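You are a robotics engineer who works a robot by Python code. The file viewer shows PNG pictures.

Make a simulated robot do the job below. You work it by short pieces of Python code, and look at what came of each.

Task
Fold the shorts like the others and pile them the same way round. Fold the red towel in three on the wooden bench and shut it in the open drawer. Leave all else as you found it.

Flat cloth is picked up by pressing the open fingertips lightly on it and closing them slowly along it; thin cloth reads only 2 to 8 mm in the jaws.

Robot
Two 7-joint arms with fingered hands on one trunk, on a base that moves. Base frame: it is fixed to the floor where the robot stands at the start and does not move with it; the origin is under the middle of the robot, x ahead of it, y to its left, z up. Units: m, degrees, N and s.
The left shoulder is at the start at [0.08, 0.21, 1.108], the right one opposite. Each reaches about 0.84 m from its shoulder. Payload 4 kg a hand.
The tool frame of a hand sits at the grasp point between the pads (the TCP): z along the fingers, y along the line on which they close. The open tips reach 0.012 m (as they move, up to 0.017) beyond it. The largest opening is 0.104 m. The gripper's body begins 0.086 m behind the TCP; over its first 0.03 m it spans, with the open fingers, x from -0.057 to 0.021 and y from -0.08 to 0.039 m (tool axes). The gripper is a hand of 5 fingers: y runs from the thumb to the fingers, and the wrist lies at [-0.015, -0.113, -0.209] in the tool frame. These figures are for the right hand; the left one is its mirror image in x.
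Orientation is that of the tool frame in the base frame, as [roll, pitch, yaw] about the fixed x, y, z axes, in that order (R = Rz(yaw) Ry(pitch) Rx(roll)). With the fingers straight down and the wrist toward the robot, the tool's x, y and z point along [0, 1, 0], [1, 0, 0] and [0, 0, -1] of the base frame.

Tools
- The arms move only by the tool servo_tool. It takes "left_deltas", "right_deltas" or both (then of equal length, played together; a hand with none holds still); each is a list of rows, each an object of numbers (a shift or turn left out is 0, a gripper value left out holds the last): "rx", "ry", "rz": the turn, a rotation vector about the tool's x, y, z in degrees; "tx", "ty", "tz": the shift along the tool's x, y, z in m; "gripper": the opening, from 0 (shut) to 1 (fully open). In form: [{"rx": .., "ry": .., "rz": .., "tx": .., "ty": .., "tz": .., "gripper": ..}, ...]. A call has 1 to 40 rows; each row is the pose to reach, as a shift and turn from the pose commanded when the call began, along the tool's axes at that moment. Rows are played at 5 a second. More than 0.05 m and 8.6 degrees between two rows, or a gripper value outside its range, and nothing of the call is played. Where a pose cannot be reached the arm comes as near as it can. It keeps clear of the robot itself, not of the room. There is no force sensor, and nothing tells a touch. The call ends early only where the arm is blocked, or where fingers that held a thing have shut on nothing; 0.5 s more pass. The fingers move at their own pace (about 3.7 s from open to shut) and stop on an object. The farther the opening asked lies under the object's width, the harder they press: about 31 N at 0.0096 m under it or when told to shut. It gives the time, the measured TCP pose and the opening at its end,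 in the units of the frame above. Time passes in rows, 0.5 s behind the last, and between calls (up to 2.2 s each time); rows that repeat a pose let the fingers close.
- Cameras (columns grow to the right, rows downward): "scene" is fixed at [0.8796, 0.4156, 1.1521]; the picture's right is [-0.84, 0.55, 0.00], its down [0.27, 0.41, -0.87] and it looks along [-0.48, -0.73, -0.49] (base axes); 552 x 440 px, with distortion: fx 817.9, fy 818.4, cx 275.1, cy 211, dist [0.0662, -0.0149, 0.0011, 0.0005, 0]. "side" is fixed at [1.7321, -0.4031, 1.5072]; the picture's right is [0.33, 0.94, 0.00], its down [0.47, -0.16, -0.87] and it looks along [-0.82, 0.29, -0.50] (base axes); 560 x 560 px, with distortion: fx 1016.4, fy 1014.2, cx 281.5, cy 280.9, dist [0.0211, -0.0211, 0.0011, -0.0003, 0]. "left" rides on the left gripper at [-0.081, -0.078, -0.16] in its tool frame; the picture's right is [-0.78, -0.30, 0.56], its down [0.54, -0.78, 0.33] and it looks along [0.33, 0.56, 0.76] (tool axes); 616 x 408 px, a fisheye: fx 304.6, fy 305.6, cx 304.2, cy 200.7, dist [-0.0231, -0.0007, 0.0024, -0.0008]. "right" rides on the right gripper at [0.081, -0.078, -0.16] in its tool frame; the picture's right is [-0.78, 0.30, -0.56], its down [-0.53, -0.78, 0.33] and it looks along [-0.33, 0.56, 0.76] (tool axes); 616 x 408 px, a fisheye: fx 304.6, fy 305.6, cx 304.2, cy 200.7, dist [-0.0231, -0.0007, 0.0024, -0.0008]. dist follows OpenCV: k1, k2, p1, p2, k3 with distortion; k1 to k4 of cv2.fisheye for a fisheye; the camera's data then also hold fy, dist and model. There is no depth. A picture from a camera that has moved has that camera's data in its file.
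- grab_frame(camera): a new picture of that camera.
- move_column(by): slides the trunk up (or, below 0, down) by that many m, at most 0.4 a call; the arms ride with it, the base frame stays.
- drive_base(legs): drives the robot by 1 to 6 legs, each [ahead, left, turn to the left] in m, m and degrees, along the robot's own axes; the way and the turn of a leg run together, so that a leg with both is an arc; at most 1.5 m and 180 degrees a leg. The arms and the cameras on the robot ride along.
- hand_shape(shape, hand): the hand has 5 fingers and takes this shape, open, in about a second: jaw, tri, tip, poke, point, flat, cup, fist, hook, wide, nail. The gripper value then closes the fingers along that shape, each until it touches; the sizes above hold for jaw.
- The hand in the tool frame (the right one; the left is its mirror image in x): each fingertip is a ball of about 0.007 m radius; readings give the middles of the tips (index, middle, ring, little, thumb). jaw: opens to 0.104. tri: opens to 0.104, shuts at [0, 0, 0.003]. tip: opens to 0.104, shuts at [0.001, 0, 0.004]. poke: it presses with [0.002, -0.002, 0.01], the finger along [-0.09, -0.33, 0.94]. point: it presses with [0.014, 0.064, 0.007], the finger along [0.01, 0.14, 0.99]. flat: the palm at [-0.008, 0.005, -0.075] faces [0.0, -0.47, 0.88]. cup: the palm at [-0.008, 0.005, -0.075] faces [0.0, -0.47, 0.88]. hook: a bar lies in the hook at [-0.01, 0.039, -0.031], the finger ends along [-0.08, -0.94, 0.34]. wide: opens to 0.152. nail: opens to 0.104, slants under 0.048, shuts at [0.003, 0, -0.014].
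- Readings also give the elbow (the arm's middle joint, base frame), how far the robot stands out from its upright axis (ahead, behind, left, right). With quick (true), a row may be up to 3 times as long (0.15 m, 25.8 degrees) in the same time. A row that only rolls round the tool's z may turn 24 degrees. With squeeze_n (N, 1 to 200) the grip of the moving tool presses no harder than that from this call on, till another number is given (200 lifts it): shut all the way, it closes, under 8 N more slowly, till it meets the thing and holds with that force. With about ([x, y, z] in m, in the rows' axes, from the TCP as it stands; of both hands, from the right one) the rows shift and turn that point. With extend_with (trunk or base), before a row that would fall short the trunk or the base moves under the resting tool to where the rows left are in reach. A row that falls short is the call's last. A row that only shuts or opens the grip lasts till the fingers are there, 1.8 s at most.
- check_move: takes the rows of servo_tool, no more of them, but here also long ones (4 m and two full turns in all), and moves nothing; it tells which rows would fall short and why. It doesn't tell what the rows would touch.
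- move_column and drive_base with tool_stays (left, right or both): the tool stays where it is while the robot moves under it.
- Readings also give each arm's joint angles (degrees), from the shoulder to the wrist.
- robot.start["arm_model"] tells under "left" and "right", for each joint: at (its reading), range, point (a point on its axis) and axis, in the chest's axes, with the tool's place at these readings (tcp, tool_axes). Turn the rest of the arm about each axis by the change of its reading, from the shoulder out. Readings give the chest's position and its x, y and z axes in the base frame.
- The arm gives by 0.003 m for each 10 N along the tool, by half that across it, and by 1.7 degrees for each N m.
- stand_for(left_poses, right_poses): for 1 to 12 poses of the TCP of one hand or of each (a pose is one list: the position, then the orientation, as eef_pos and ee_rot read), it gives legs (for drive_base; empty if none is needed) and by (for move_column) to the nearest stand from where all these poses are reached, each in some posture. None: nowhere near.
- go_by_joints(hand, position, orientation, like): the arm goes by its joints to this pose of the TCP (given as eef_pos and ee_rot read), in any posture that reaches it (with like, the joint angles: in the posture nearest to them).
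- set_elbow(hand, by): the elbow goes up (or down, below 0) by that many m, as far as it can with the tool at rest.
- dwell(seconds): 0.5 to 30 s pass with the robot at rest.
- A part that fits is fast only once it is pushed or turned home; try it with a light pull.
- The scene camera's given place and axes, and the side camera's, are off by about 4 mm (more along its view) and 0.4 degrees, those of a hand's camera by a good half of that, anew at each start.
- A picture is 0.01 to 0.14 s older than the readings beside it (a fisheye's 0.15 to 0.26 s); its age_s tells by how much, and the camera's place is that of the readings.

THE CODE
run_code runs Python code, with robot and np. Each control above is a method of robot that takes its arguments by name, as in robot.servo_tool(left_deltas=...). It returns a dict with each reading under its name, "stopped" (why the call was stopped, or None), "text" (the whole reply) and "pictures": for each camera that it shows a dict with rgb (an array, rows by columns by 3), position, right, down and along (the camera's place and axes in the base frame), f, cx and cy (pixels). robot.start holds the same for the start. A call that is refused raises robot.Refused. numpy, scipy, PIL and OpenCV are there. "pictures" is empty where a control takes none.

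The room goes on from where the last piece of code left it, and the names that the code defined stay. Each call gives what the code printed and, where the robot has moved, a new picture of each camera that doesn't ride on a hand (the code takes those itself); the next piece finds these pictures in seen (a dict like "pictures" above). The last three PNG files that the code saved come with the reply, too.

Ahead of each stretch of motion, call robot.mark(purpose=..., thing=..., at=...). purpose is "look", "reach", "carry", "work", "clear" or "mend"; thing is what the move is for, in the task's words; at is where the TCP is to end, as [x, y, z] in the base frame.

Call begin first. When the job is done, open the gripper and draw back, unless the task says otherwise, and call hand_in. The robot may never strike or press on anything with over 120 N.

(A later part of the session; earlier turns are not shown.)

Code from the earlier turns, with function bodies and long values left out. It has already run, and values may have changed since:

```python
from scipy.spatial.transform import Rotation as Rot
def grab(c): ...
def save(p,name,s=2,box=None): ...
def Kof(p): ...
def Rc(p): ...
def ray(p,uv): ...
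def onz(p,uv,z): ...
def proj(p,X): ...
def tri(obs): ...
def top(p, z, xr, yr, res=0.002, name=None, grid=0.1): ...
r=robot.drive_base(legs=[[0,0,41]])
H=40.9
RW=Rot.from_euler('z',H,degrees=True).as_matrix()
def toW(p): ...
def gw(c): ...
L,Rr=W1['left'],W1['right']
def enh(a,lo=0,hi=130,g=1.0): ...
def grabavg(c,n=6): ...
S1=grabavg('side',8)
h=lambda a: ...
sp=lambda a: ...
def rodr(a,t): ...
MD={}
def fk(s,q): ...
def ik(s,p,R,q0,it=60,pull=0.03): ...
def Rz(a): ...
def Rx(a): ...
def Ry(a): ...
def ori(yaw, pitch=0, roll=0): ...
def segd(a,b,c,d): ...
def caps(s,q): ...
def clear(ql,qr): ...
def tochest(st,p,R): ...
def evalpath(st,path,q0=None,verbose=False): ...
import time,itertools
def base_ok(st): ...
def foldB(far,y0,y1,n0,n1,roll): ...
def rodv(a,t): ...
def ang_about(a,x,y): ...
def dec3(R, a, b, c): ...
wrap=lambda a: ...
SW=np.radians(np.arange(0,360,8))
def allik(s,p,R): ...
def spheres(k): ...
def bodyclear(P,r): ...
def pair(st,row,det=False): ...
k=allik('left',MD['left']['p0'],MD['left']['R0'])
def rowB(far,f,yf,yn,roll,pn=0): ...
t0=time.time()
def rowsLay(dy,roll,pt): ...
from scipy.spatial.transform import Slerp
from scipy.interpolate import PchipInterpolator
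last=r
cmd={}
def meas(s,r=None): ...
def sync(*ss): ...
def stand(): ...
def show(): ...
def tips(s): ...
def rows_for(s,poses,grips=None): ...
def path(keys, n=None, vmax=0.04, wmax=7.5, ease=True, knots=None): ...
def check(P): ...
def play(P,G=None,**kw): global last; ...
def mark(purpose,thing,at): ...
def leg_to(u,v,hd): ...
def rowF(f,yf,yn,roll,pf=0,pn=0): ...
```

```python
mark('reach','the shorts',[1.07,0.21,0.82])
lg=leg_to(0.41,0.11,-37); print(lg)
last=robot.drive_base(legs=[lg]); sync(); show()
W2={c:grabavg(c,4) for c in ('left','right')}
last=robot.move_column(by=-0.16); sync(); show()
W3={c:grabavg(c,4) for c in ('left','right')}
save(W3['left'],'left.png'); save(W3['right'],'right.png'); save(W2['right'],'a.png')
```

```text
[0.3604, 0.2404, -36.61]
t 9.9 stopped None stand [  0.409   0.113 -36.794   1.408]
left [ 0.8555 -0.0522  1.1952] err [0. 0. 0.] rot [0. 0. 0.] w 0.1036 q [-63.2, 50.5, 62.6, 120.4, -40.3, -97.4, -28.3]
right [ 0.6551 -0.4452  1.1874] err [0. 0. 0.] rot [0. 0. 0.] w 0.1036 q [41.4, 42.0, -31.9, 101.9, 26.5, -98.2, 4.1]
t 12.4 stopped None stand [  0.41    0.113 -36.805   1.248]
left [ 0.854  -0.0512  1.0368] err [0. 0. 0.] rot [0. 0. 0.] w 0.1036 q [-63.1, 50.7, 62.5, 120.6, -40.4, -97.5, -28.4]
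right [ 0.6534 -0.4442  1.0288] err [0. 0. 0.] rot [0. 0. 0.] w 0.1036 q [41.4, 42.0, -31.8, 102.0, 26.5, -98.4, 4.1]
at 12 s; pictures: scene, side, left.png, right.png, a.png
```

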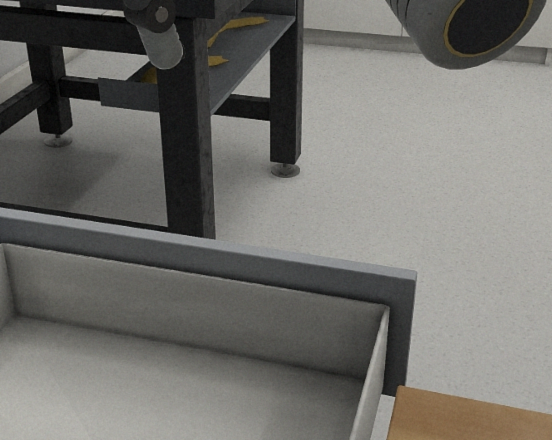

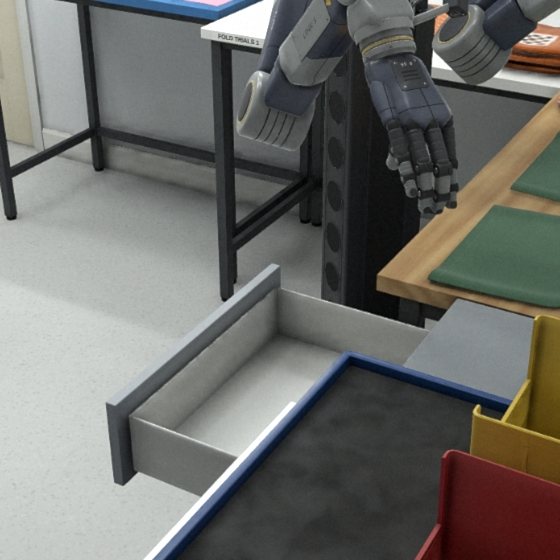

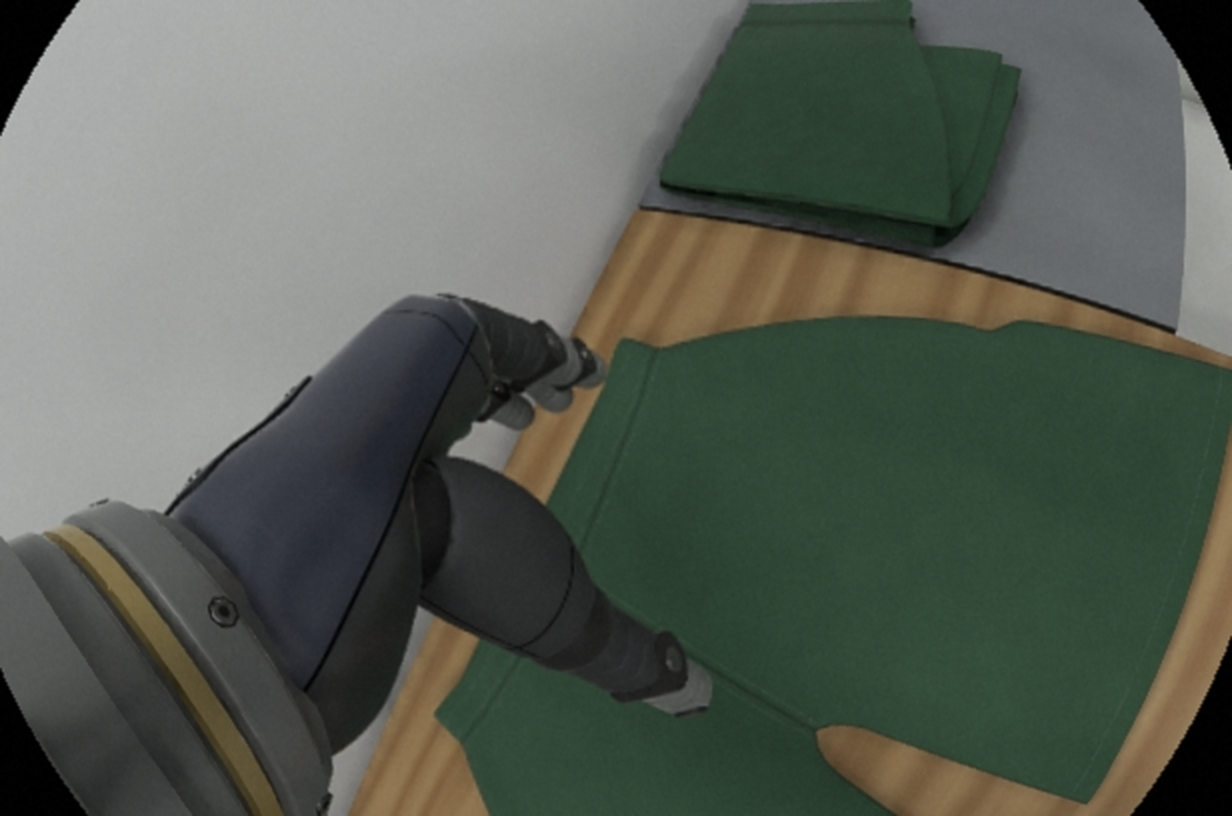

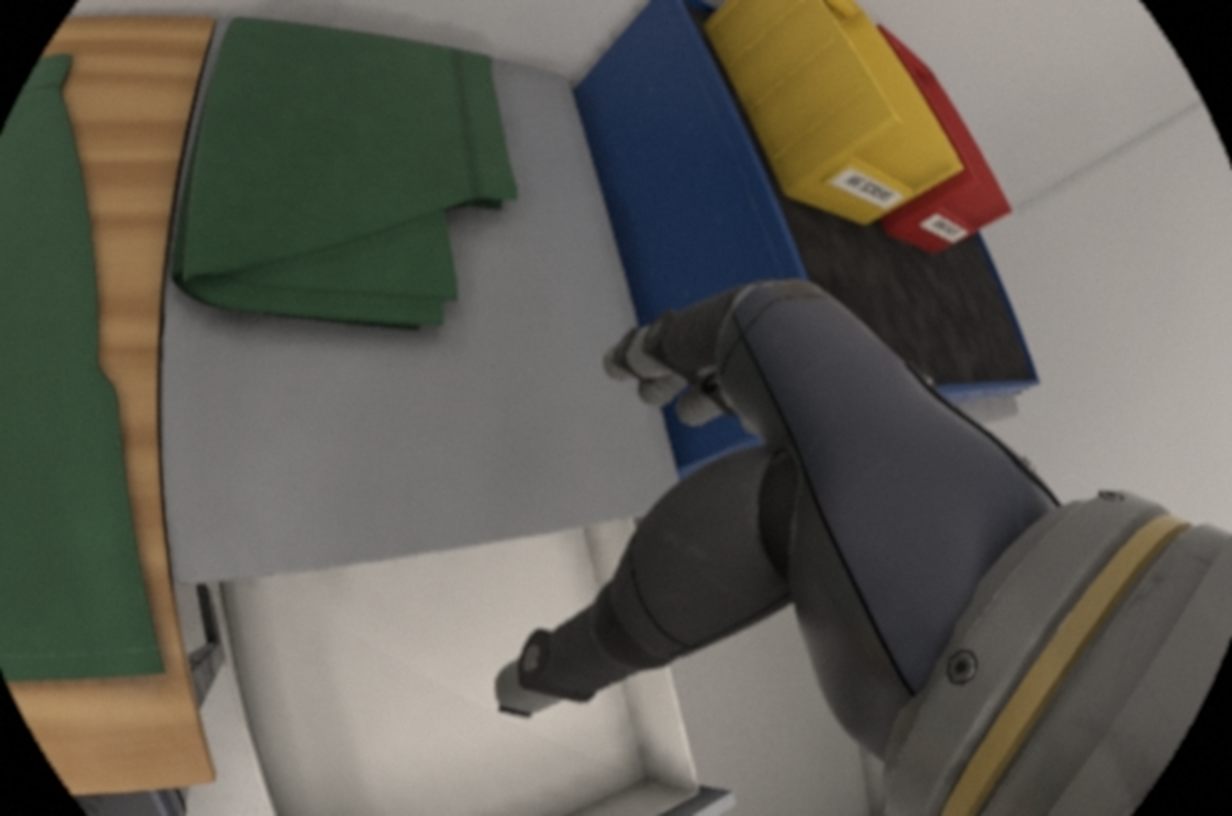

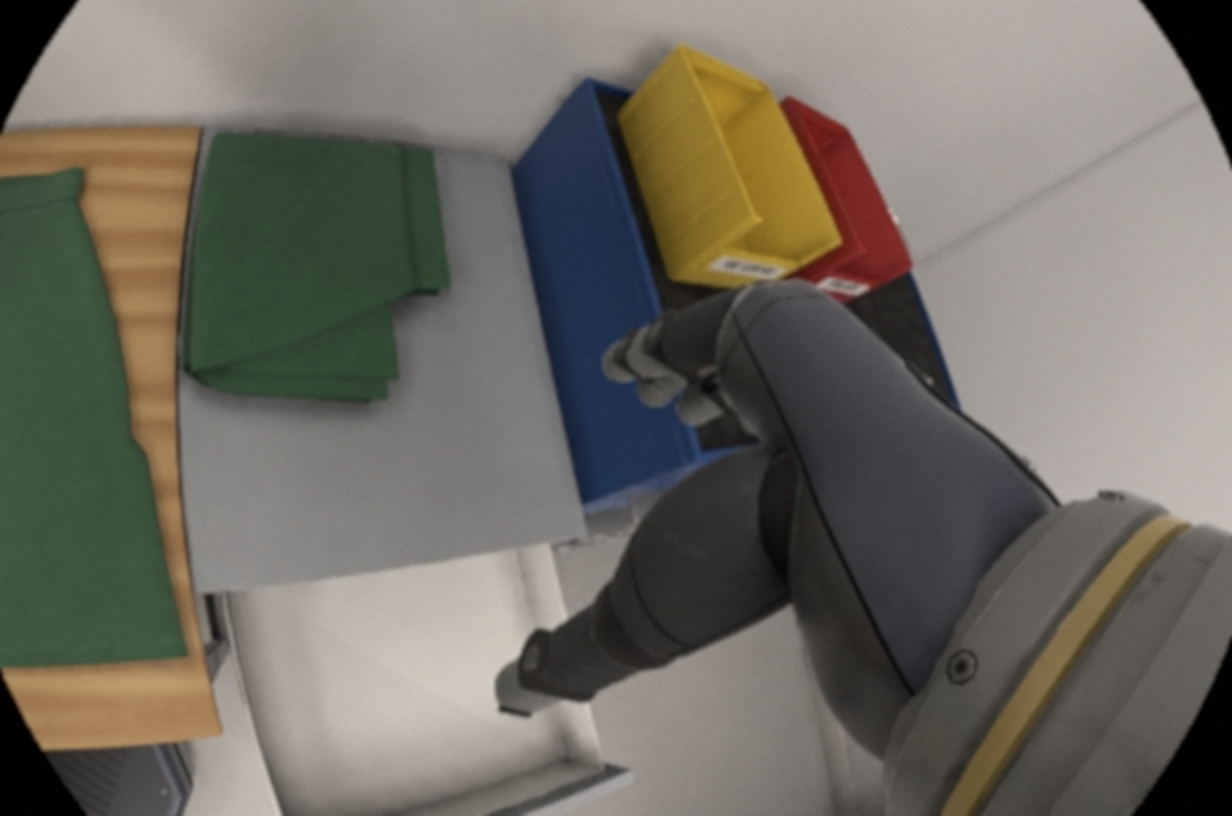

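```python
L3,R3,L2,R2=W3['left'],W3['right'],W2['left'],W2['right']
for n,o in [('pile far-left',[(L3,(661,182)),(R3,(232,18)),(R2,(215,135))]),
            ('pile waist far',[(L3,(751,3)),(R3,(490,57)),(R2,(432,150))]),
            ('pile waist near',[(R3,(517,197)),(R2,(449,288))]),
            ('pile hem top',[(L3,(1001,54)),(R3,(457,299)),(R2,(398,377))]),
            ('pile hem 2',[(L3,(1021,69)),(R3,(442,323)),(R2,(387,398))]),
            ('pile near-left',[(L3,(950,220)),(R3,(186,277)),(R2,(191,368))]),
            ('bench BR',[(L3,(640,209)),(R3,(213,18)),(R2,(201,128))]),
            ('cab FL',[(L3,(1175,329)),(R3,(175,582)),(R2,(197,593))]),
            ('cab BR',[(R3,(573,88)),(R2,(512,166))]),
            ('waist R',[(L3,(621,338)),(R3,(71,56)),(R2,(84,169))]),
            ('waist L',[(L3,(436,714)),(L,(575,212))]),
            ('hem R in',[(L3,(1087,803)),(L,(897,373))]),
            ('hem R out',[(R3,(163,672)),(R2,(186,656)),(L,(1097,222))]),
            ('bench FR',[(R3,(214,780)),(R2,(220,735)),(L,(1148,266))]),
            ('blue top FL',[(R2,(697,457)),(S1,(694,706))]),
            ]:
    print(n,tri([(p,h(uv)) for p,uv in o]))
a=top(dict(R3,rgb=enh(R3['rgb'],0,150)),0.835,(0.7,1.25),(-0.7,-0.2),0.0007,'a.png',0.05)
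b=top(dict(L3,rgb=enh(L3['rgb'],0,150)),0.835,(0.7,1.25),(-0.7,-0.2),0.0007,'b.png',0.05)
save(enh(L3['rgb'],0,110),'c.png',6,(310,0,530,140))
```

```text
pile far-left (array([ 1.121 , -0.3091,  0.8297]), [0.0055, 0.0032, 0.0028])
pile waist far (array([ 1.1254, -0.5721,  0.831 ]), [0.0023, 0.0007, 0.0027])
pile waist near (array([ 0.936 , -0.5699,  0.835 ]), [0.0001, 0.0001])
pile hem top (array([ 0.8397, -0.5058,  0.8254]), [0.0036, 0.0007, 0.0029])
pile hem 2 (array([ 0.8204, -0.4924,  0.8228]), [0.004, 0.0013, 0.0028])
pile near-left (array([ 0.8485, -0.3082,  0.8361]), [0.0039, 0.0011, 0.0042])
bench BR (array([ 1.1515, -0.2889,  0.8071]), [0.0049, 0.0026, 0.0036])
cab FL (array([ 0.6666, -0.2937,  0.8033]), [0.001, 0.0012, 0.0019])
cab BR (array([ 1.157 , -0.705 ,  0.7937]), [0.0003, 0.0003])
waist R (array([ 1.0911, -0.1573,  0.8104]), [0.0019, 0.0012, 0.0019])
waist L (array([1.0827, 0.224 , 0.8191]), [0.0003, 0.0003])
hem R in (array([0.6103, 0.002 , 0.8029]), [0.0012, 0.0012])
hem R out (array([ 0.6137, -0.2757,  0.8053]), [0.0016, 0.0028, 0.0041])
bench FR (array([ 0.5438, -0.2889,  0.7997]), [0.0014, 0.0024, 0.0038])
blue top FL (array([ 0.7034, -0.7137,  0.972 ]), [0.0034, 0.0034])
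at 12 s; pictures: a.png, b.png, c.png
```

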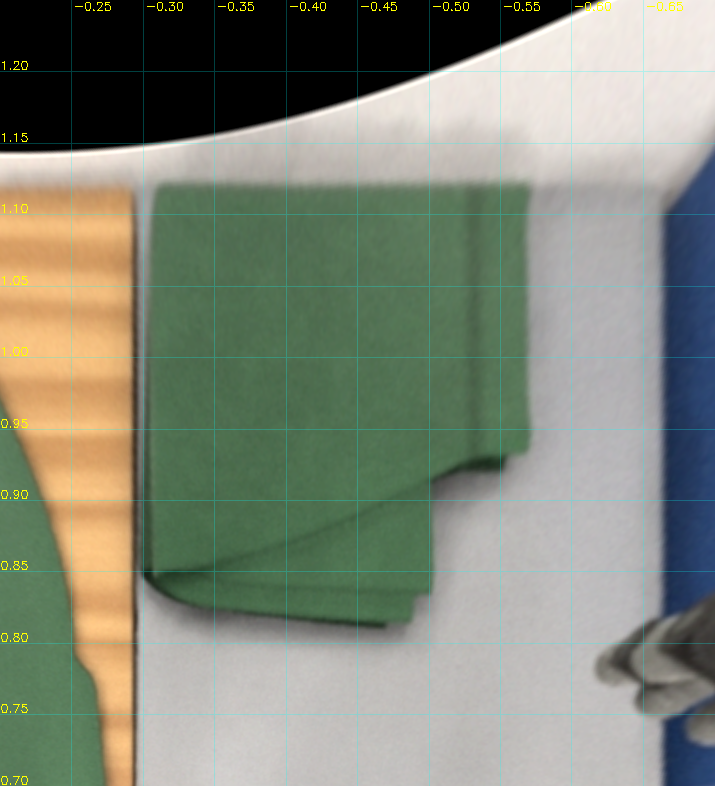

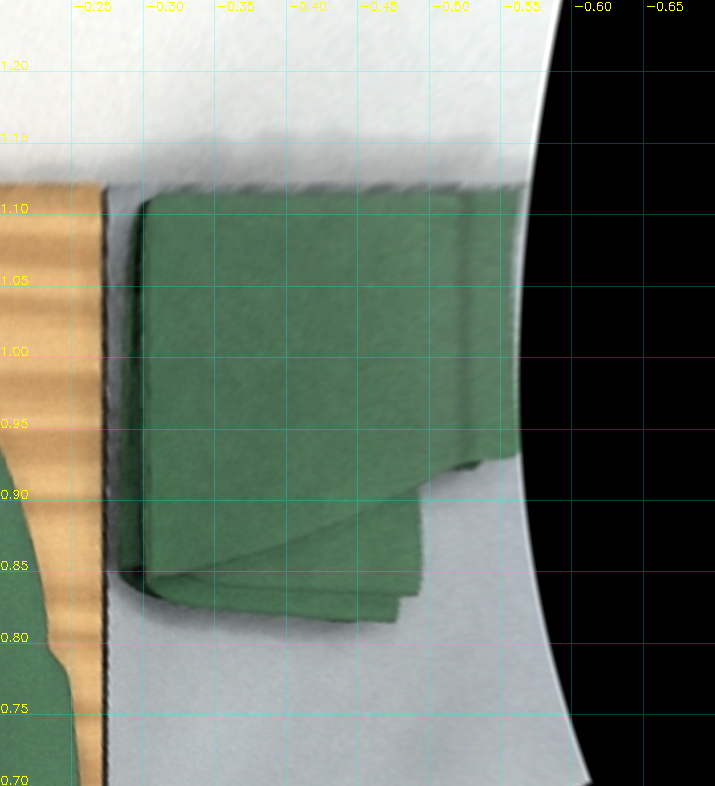

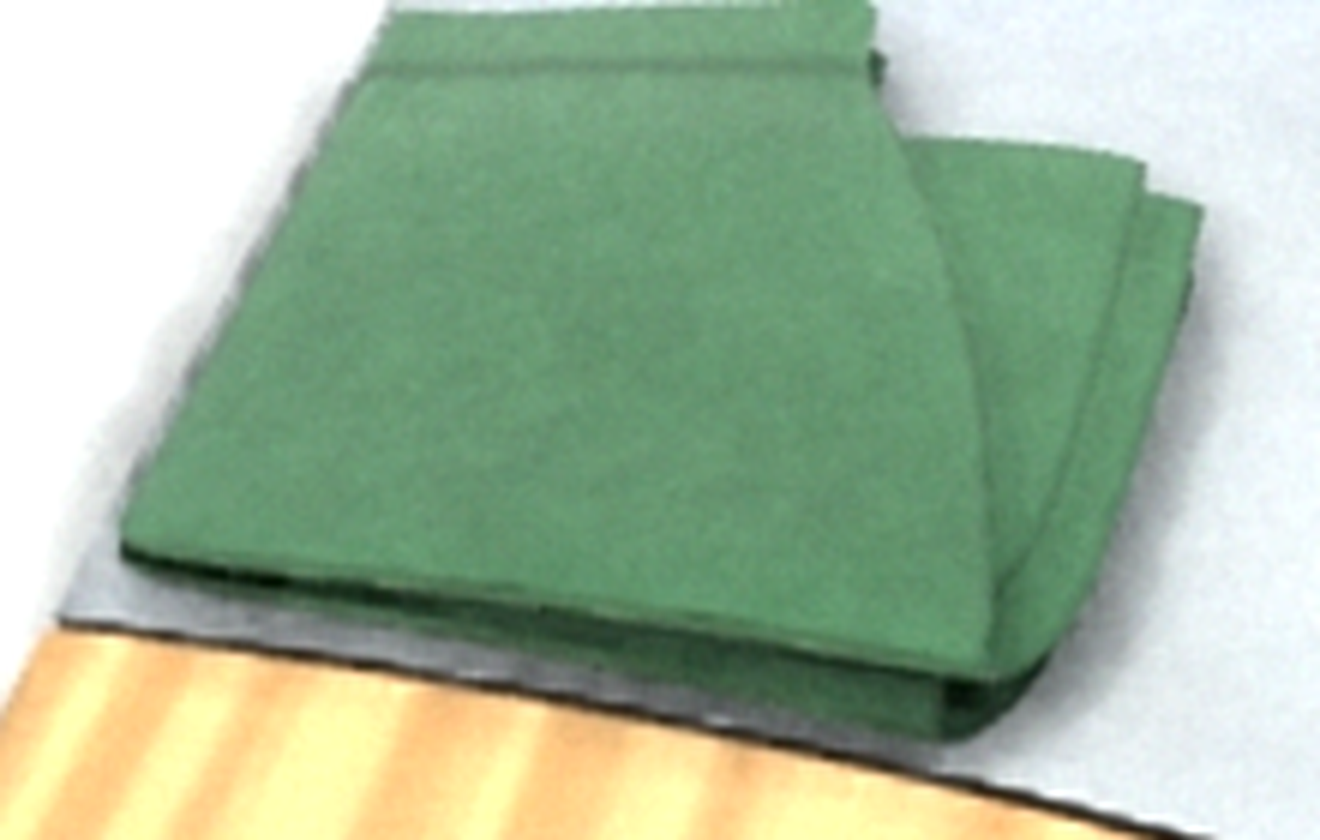

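```python
RL0=Ry(-15)@ori(-85); RR0=ori(85)
pre={'left':[([0.98,0.10,0.98],Ry(-8)@ori(-62)),([1.066,0.198,0.87],RL0)],
     'right':[([0.68,-0.08,0.98],ori(30)),([0.637,0.32,0.87],RR0)]}
Ppre=path(pre,vmax=0.042); print(len(Ppre['left']))
full={'left':pre['left']+[([1.066,0.198,0.82],RL0),([1.068,0.037,0.96],RL0),([1.068,-0.11,0.84],Ry(-15)@ori(-85,-10))],
      'right':pre['right']+[([0.637,0.32,0.82],RR0),([0.64,0.037,1.05],RR0),([0.64,-0.22,0.84],ori(85,20))]}
Pf=path(full); check(Pf)
st=stand()
print([round(float(pair(st,{s:Pf[s][i] for s in Pf})),3) for i in range(0,len(Pf['left']),2)])
```

```text
21
every row is in reach
left fingertips at the last pose, as now bent (base frame): [[0.918, 0.575, 0.826], [0.93, 0.587, 0.83], [0.942, 0.597, 0.838], [0.949, 0.604, 0.86], [0.835, 0.656, 0.846]]
right fingertips at the last pose, as now bent (base frame): [[0.59, 0.295, 0.857], [0.603, 0.306, 0.856], [0.617, 0.315, 0.86], [0.634, 0.317, 0.877], [0.659, 0.209, 0.818]]
[0.111, 0.107, 0.11, 0.109, 0.098, 0.098, 0.103, 0.088, 0.074, 0.06, 0.072, 0.079, 0.104, 0.109, 0.097, 0.074, 0.051, 0.08, 0.118, 0.15, 0.179, 0.151, 0.11]
at 12 s; pictures: scene, side
```

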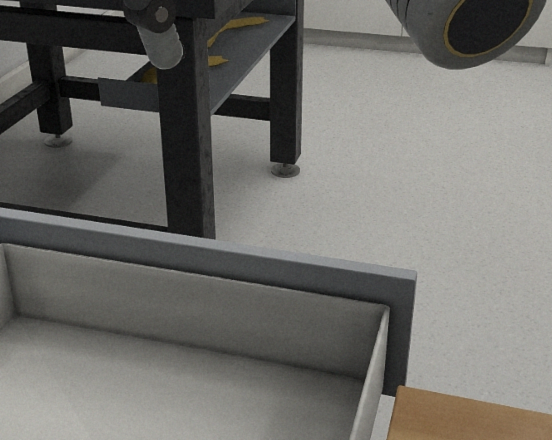

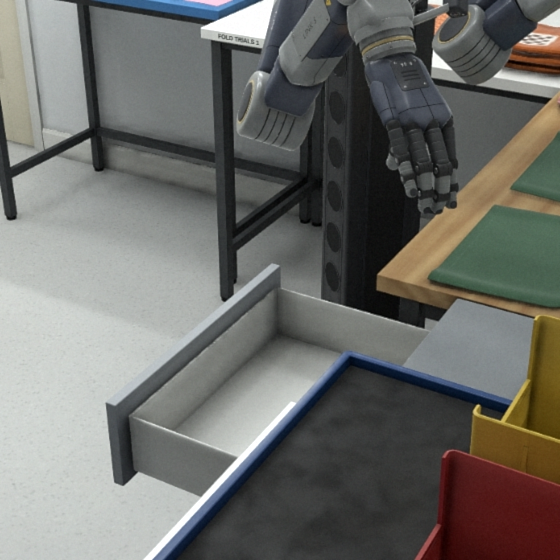

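```python
mark('reach','the shorts',[1.066,0.198,0.82])
play(Ppre,{'left':0.5,'right':0.5}); show()
print(last['left_fingertips'],last['right_fingertips']); print(last['left_elbow'],last['right_elbow'])
def look(n=3):
    global CL,CR
    CL=grabavg('left',n); CR=grabavg('right',n)
    save(CL,'left.png'); save(CR,'right.png')
    return CL,CR
W4=look()
```

```text
t 18.9 stopped None stand [  0.41    0.113 -36.805   1.248]
left [1.0663 0.1993 0.8687] err [ 0.3  1.3 -1.3] rot [-0.4  0.1  0.2] w 0.0518 q [7.9, 62.4, 91.3, 73.5, -26.2, -98.4, -136.8]
right [0.6375 0.3211 0.8699] err [ 0.5  1.1 -0.1] rot [-0.1  0.1  0.1] w 0.0515 q [-49.1, 46.0, -63.1, 72.8, 49.6, -60.3, -15.8]
[[-0.0053, 0.0322, 0.0035], [0.0104, 0.0333, 0.0032], [0.0267, 0.0342, 0.0002], [0.0415, 0.0364, -0.0117], [0.0003, -0.0347, 0.004]] [[0.0061, 0.0335, 0.0045], [-0.0113, 0.0327, 0.0038], [-0.0273, 0.0343, 0.0001], [-0.0421, 0.0365, -0.012], [-0.0001, -0.0337, 0.0027]]
[0.567, 0.603, 1.11] [0.472, 0.306, 1.033]
at 19 s; pictures: scene, side, left.png, right.png
```

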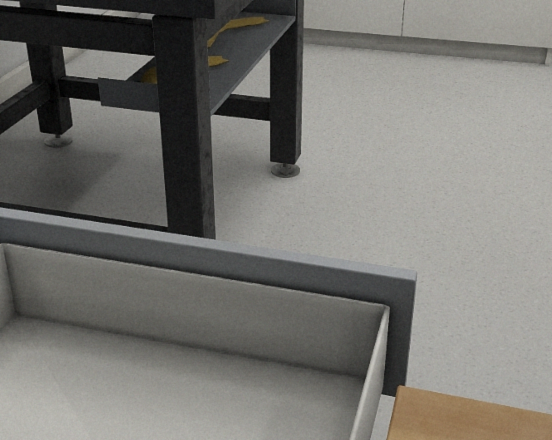

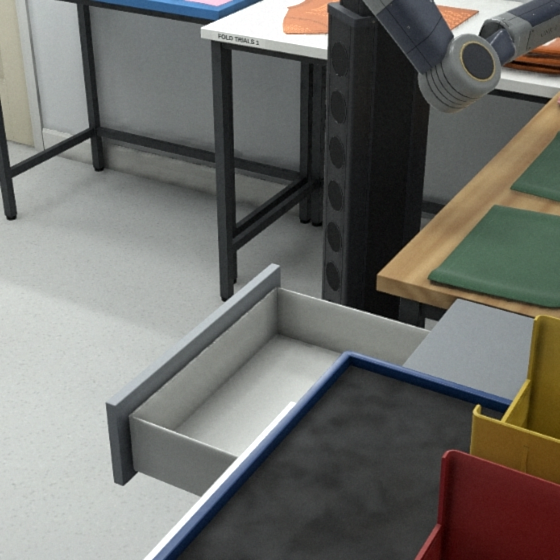

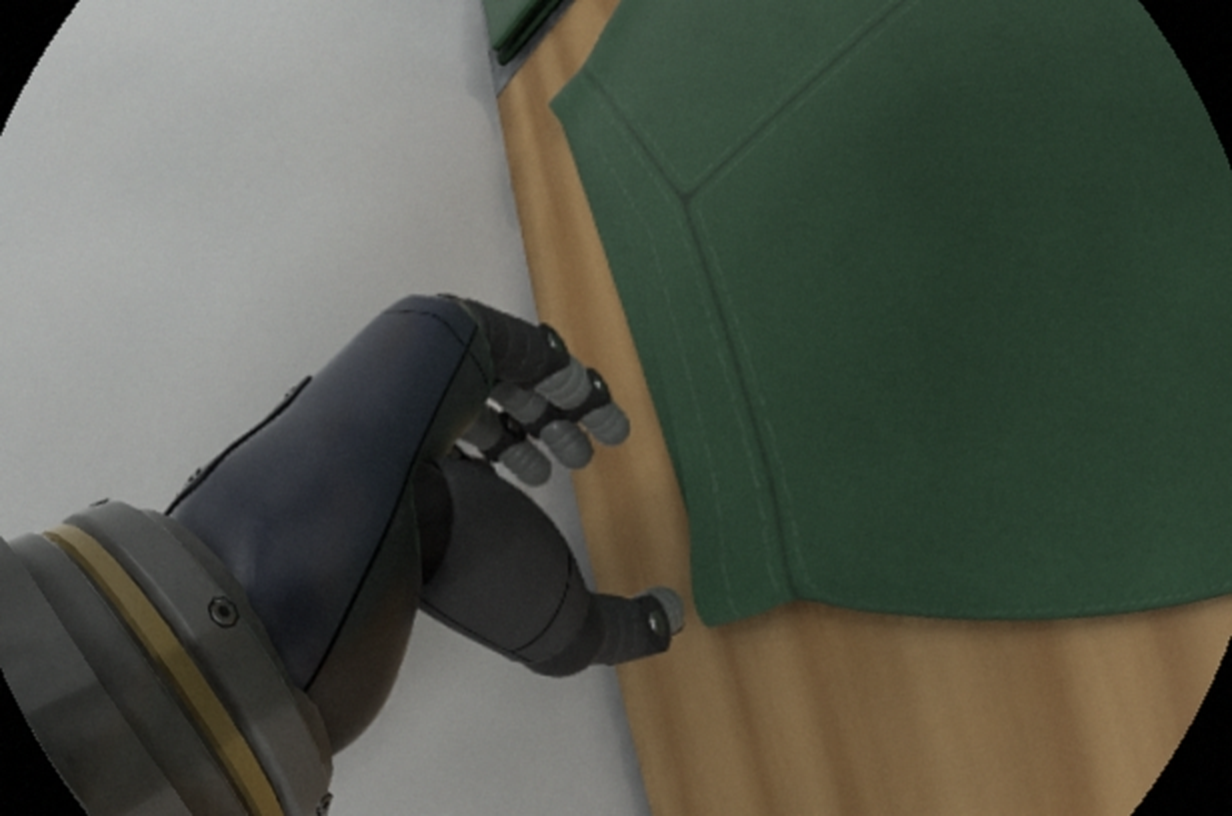

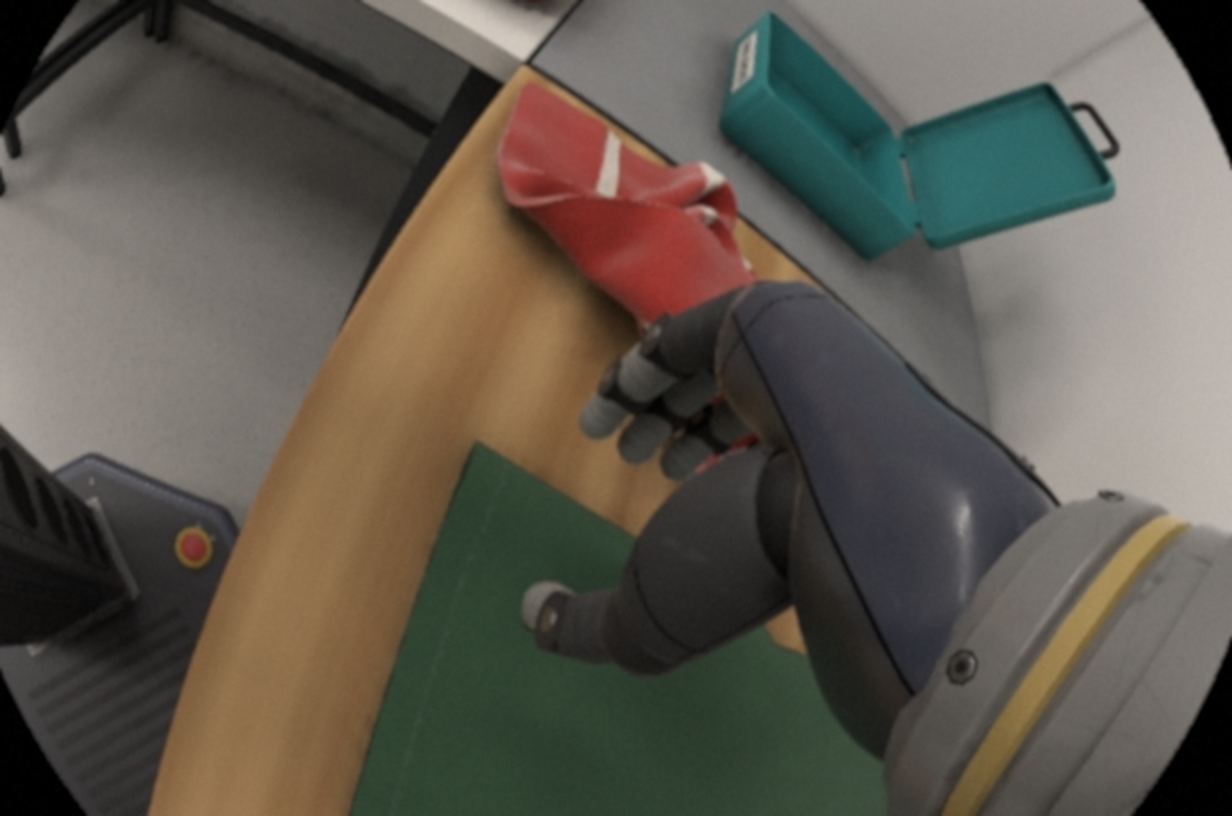

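```python
L4,R4=W4
print('waistL',tri([(L4,h((707,626))),(L3,h((436,714)))]))
print('band L',tri([(L4,h((797,599))),(L3,h((461,741)))]))
print('band mid',tri([(L4,h((687,199))),(L,h((697,160)))]))
print('waistR',tri([(L4,h((550,105))),(L3,h((621,338))),(R3,h((71,56)))]))
print('hemL',tri([(R4,h((478,441))),(L,h((613,549)))]))
print('bench FL',tri([(R4,h((525,65))),(L,h((476,684)))]))
for z in (0.805,0.81): print(onz(L4,h([(707,626),(797,599),(950,619)]),z).round(4),onz(R4,h([(478,441),(630,535)]),z).round(4))
print(tips('left'),tips('right'))
print('proj check',proj(L4,tips('left'))*2,proj(R4,tips('right'))*2)
top(L4,0.808,(0.85,1.2),(-0.05,0.4),0.0005,'a.png',0.05)
top(R4,0.808,(0.48,0.95),(0.15,0.7),0.0006,'b.png',0.05)
```

```text
waistL (array([1.0916, 0.2318, 0.8086]), [0.0002, 0.0002])
band L (array([1.0534, 0.2353, 0.8029]), [0.0013, 0.0013])
band mid (array([1.028 , 0.0374, 0.8025]), [0.0003, 0.0003])
waistR (array([ 1.0908, -0.1565,  0.809 ]), [0.0012, 0.0011, 0.0019])
hemL (array([0.6109, 0.3526, 0.8052]), [0.0028, 0.0028])
bench FL (array([0.5383, 0.6005, 0.8062]), [0.0009, 0.0009])
[[1.0942 0.2311 0.805 ]
 [1.0508 0.236  0.805 ]
 [0.9993 0.2655 0.805 ]] [[0.61   0.3555 0.805 ]
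 [0.6929 0.3474 0.805 ]]
[[1.0903 0.2321 0.81  ]
 [1.0479 0.2369 0.81  ]
 [0.9978 0.2656 0.81  ]] [[0.6087 0.3532 0.81  ]
 [0.6898 0.3453 0.81  ]]
[[1.065  0.1667 0.8649]
 [1.0801 0.1671 0.8692]
 [1.0951 0.1677 0.8763]
 [1.1065 0.167  0.8917]
 [1.0646 0.2338 0.8639]] [[0.6343 0.355  0.8654]
 [0.6515 0.3527 0.866 ]
 [0.6676 0.353  0.8697]
 [0.6826 0.3539 0.8818]
 [0.6347 0.2875 0.8673]]
proj check [[605.82028582 428.65213568]
 [570.54489318 448.92869554]
 [531.45027181 467.13545971]
 [479.69422116 473.68012422]
 [657.74345724 614.83410301]] [[602.9786018  424.28417931]
 [640.94962401 450.78365856]
 [681.19847207 466.17041266]
 [733.21100161 472.45123322]
 [555.7855747  609.99448293]]
at 19 s; pictures: a.png, b.png
```

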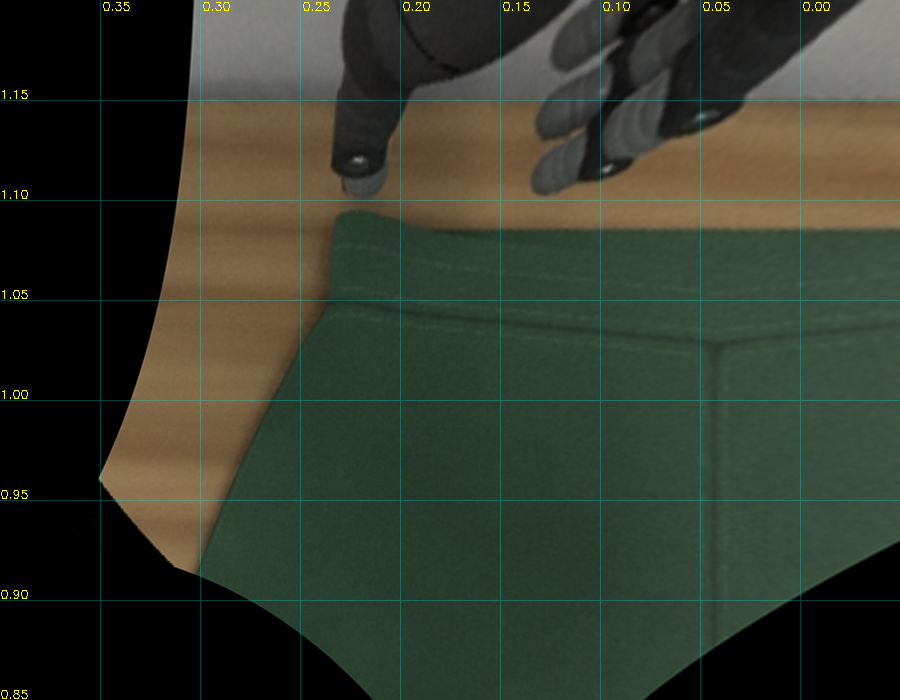

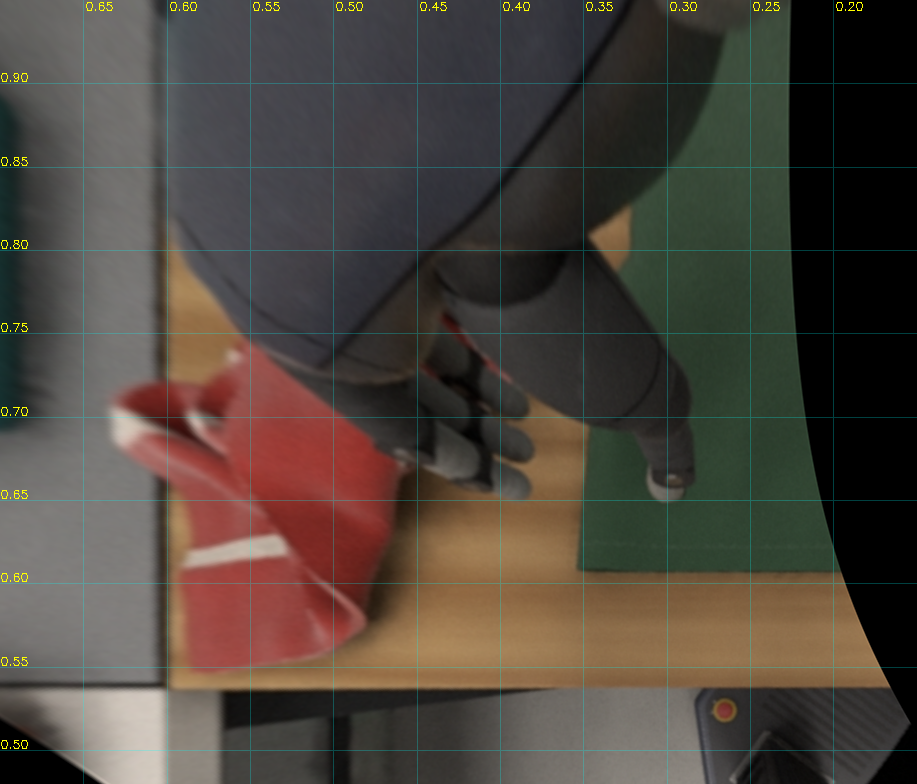

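```python
play(path({'left':[([1.062,0.197,0.812],RL0)],'right':[([0.634,0.317,0.812],RR0)]},n=5)); show()
print(tips('left'),tips('right')); print(last['left_fingertips'],last['right_fingertips'])
W5=look()
```

```text
t 20.4 stopped None stand [  0.41    0.113 -36.805   1.247]
left [1.0623 0.1975 0.814 ] err [0.3 0.5 2. ] rot [-0.6 -0.1  0.3] w 0.0518 q [9.1, 57.7, 94.5, 67.3, -23.0, -91.8, -139.5]
right [0.6339 0.3184 0.8136] err [-0.1  1.4  1.6] rot [-0.1 -0.1  0.1] w 0.0515 q [-49.7, 41.4, -64.2, 66.8, 48.5, -53.0, -20.5]
[[1.0616 0.1646 0.8099]
 [1.076  0.1653 0.8147]
 [1.091  0.166  0.8219]
 [1.1023 0.1653 0.8373]
 [1.0605 0.232  0.809 ]] [[0.6307 0.3523 0.809 ]
 [0.648  0.35   0.8098]
 [0.6641 0.3502 0.8135]
 [0.679  0.3512 0.8256]
 [0.6311 0.2848 0.811 ]]
[[-0.0048, 0.0326, 0.0041], [0.0104, 0.0333, 0.0032], [0.0267, 0.0342, 0.0002], [0.0415, 0.0364, -0.0117], [0.0003, -0.0347, 0.004]] [[0.0061, 0.0335, 0.0045], [-0.0113, 0.0327, 0.0038], [-0.0273, 0.0343, 0.0001], [-0.0421, 0.0365, -0.012], [-0.0001, -0.0337, 0.0027]]
at 20 s; pictures: scene, side, left.png, right.png
```

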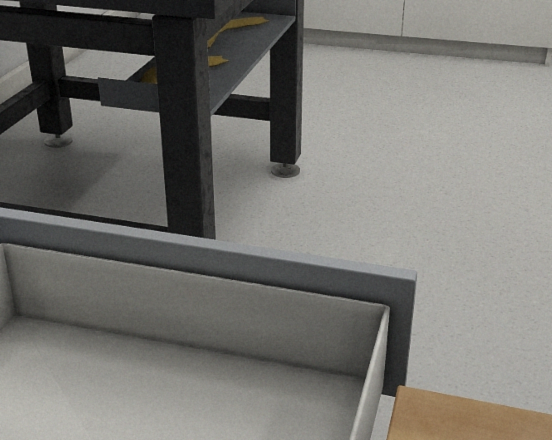

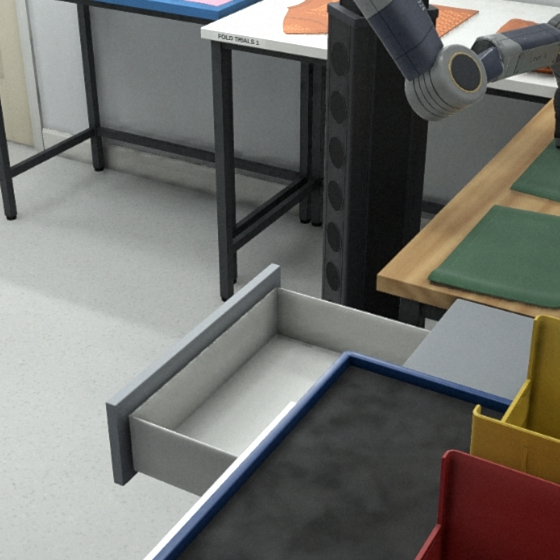

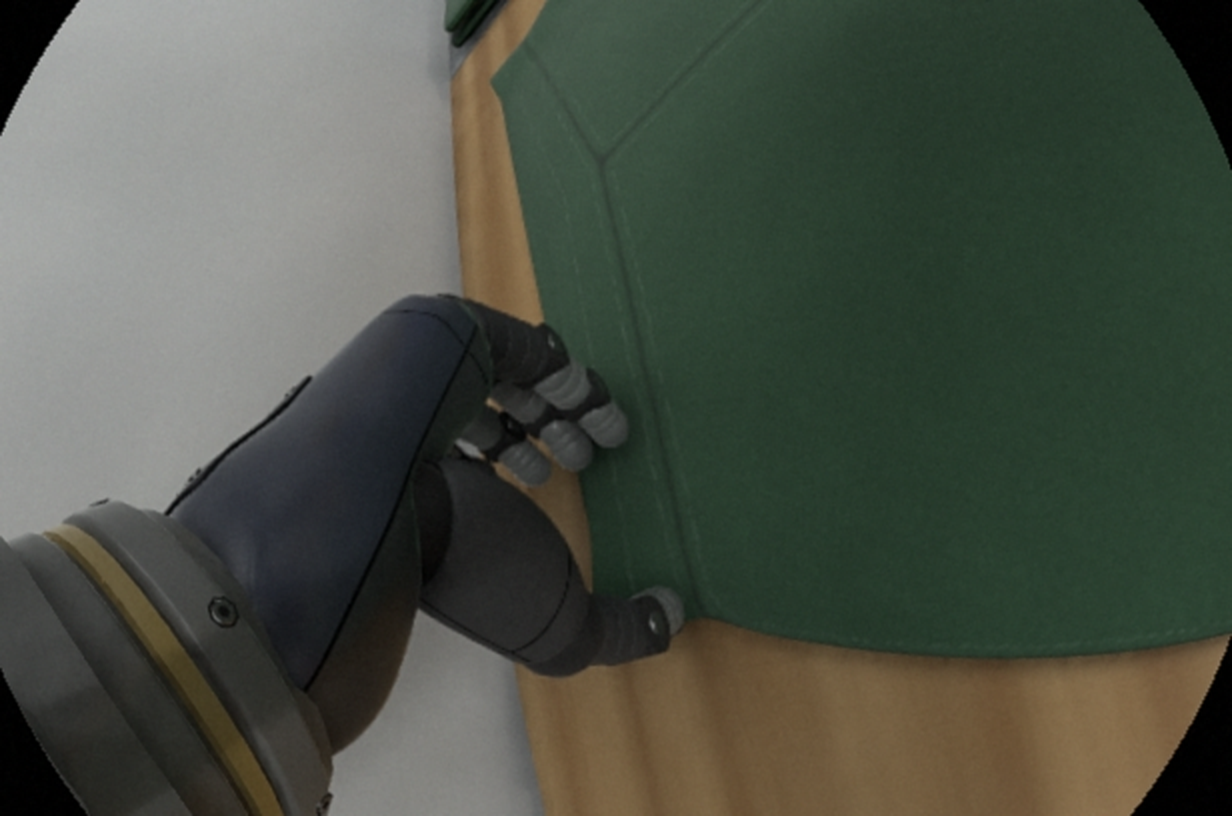

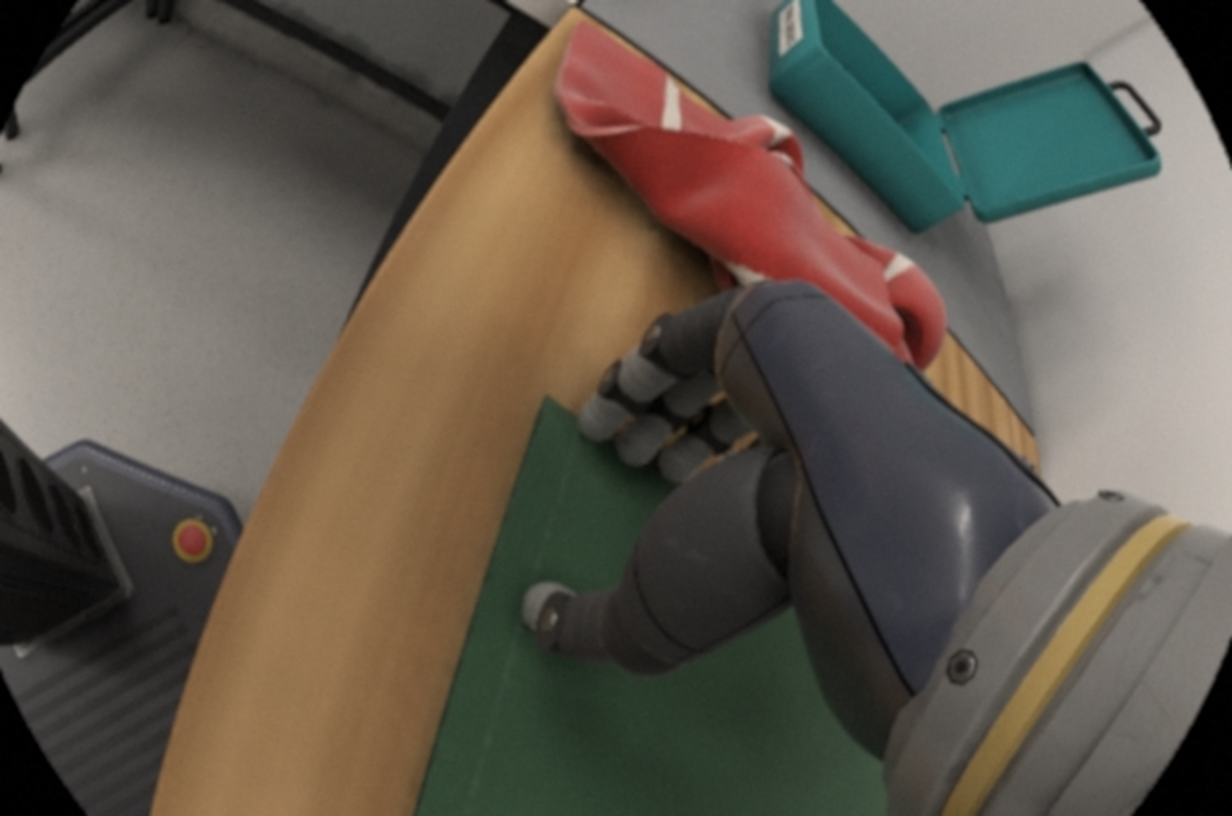

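```python
def hold(s,n,dz=0):
    p,R=cmd[s]; return [(p+[0,0,dz],R)]*n
n=12
g=list(np.linspace(0.5,0,10)[1:])+[0]*3
play({s:hold(s,n,-0.001) for s in ('left','right')},{'left':g,'right':g}); show()
print(tips('left'),tips('right'))
W6=look()
```

```text
t 25.0 stopped None stand [  0.41    0.113 -36.805   1.247]
left [1.0616 0.1966 0.8153] err [-0.4 -0.4  4.3] rot [-0.5 -0.  -0.1] w 0.0069 q [9.3, 57.7, 94.2, 67.0, -23.3, -92.1, -139.3]
right [0.6337 0.3184 0.8135] err [-0.3  1.4  2.5] rot [ 0.  -0.   0.1] w 0.0036 q [-49.8, 41.4, -64.0, 66.6, 48.8, -52.9, -20.7]
[[1.0557 0.1842 0.81  ]
 [1.0736 0.1861 0.8156]
 [1.0892 0.1932 0.8224]
 [1.1012 0.1921 0.8378]
 [1.0592 0.2007 0.8141]] [[0.6296 0.3304 0.8094]
 [0.6455 0.3256 0.8099]
 [0.6621 0.322  0.8138]
 [0.677  0.3213 0.8257]
 [0.634  0.3182 0.8142]]
at 25 s; pictures: scene, side, left.png, right.png
```

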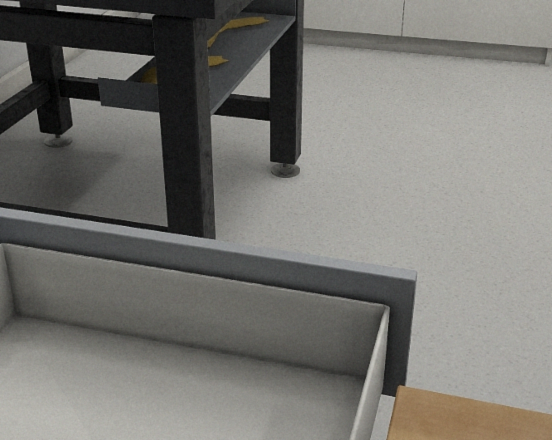

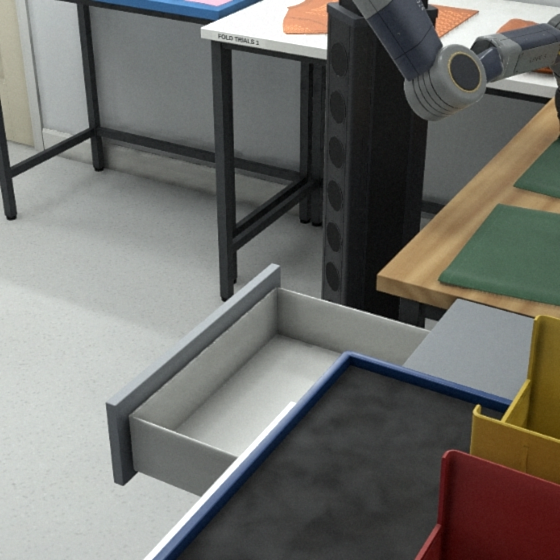

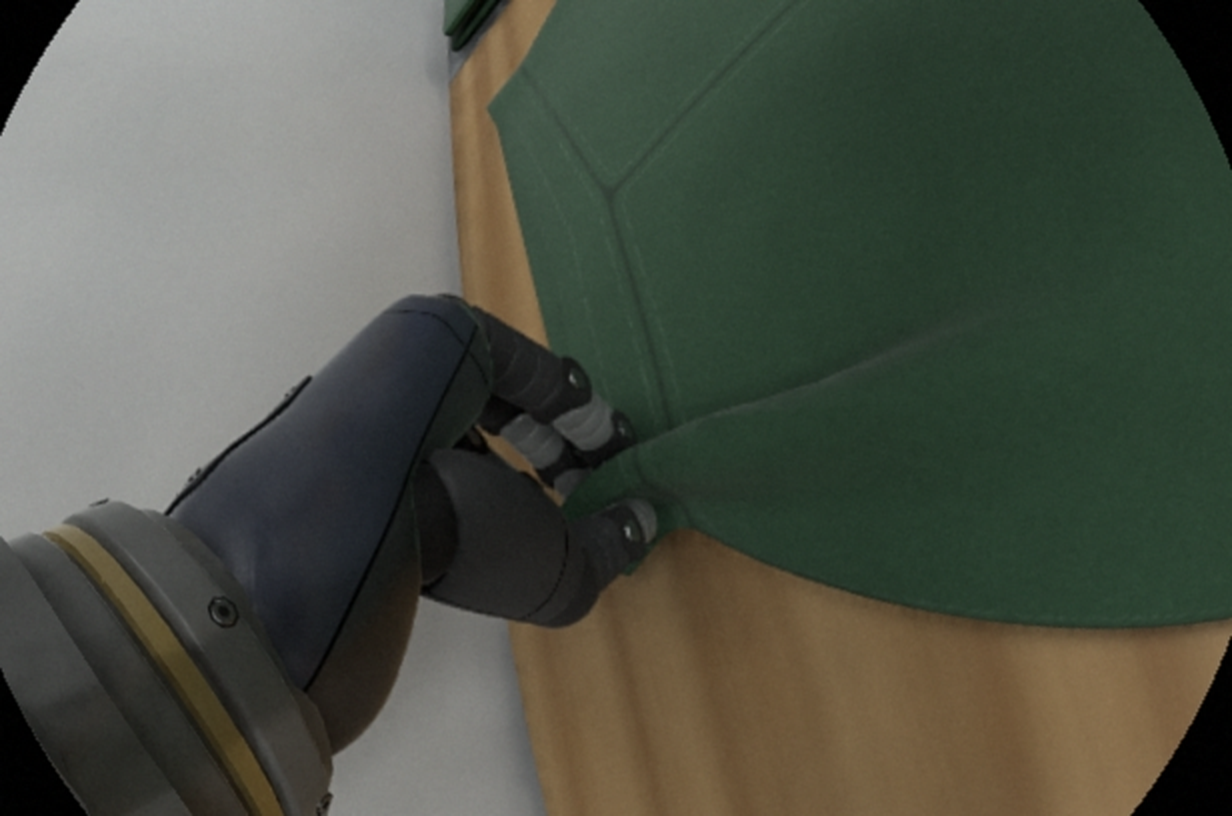

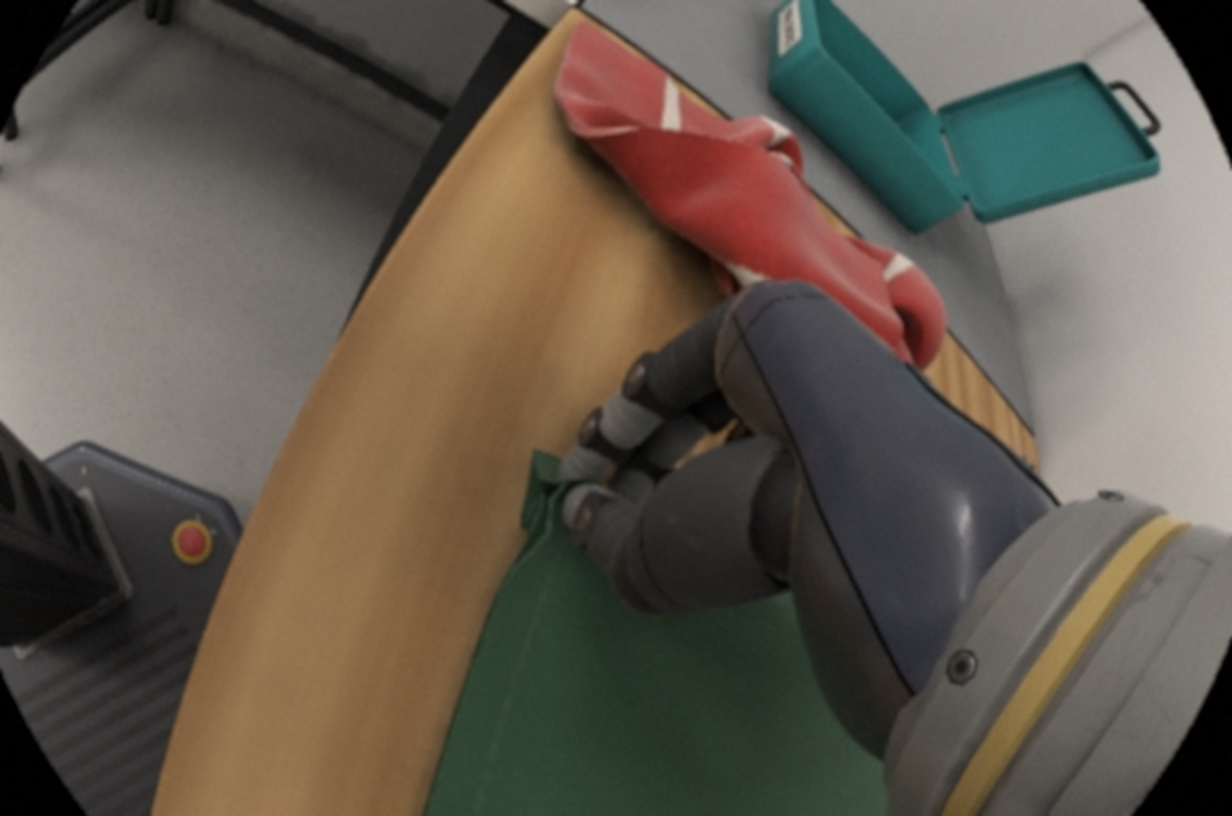

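```python
mark('work','the shorts',[1.066,-0.10,0.83])
play(path({'left':[([1.062,0.188,0.835],RL0),([1.063,0.145,0.885],RL0)],'right':[([0.634,0.303,0.845],RR0),([0.635,0.23,0.925],RR0)]},vmax=0.025)); show()
W7=look()
```

```text
t 27.3 stopped None stand [  0.41    0.113 -36.805   1.248]
left [1.0635 0.1461 0.8847] err [ 0.5  1.1 -0.3] rot [ 0.   0.1 -0.1] w 0.0046 q [-1.2, 64.9, 92.9, 77.7, -27.5, -96.2, -132.7]
right [0.6351 0.2311 0.9251] err [0.1 1.1 0.1] rot [-0.2  0.1  0.1] w 0.001 q [-31.1, 42.2, -64.2, 93.5, 51.1, -74.5, -17.7]
at 28 s; pictures: scene, side, left.png, right.png
```

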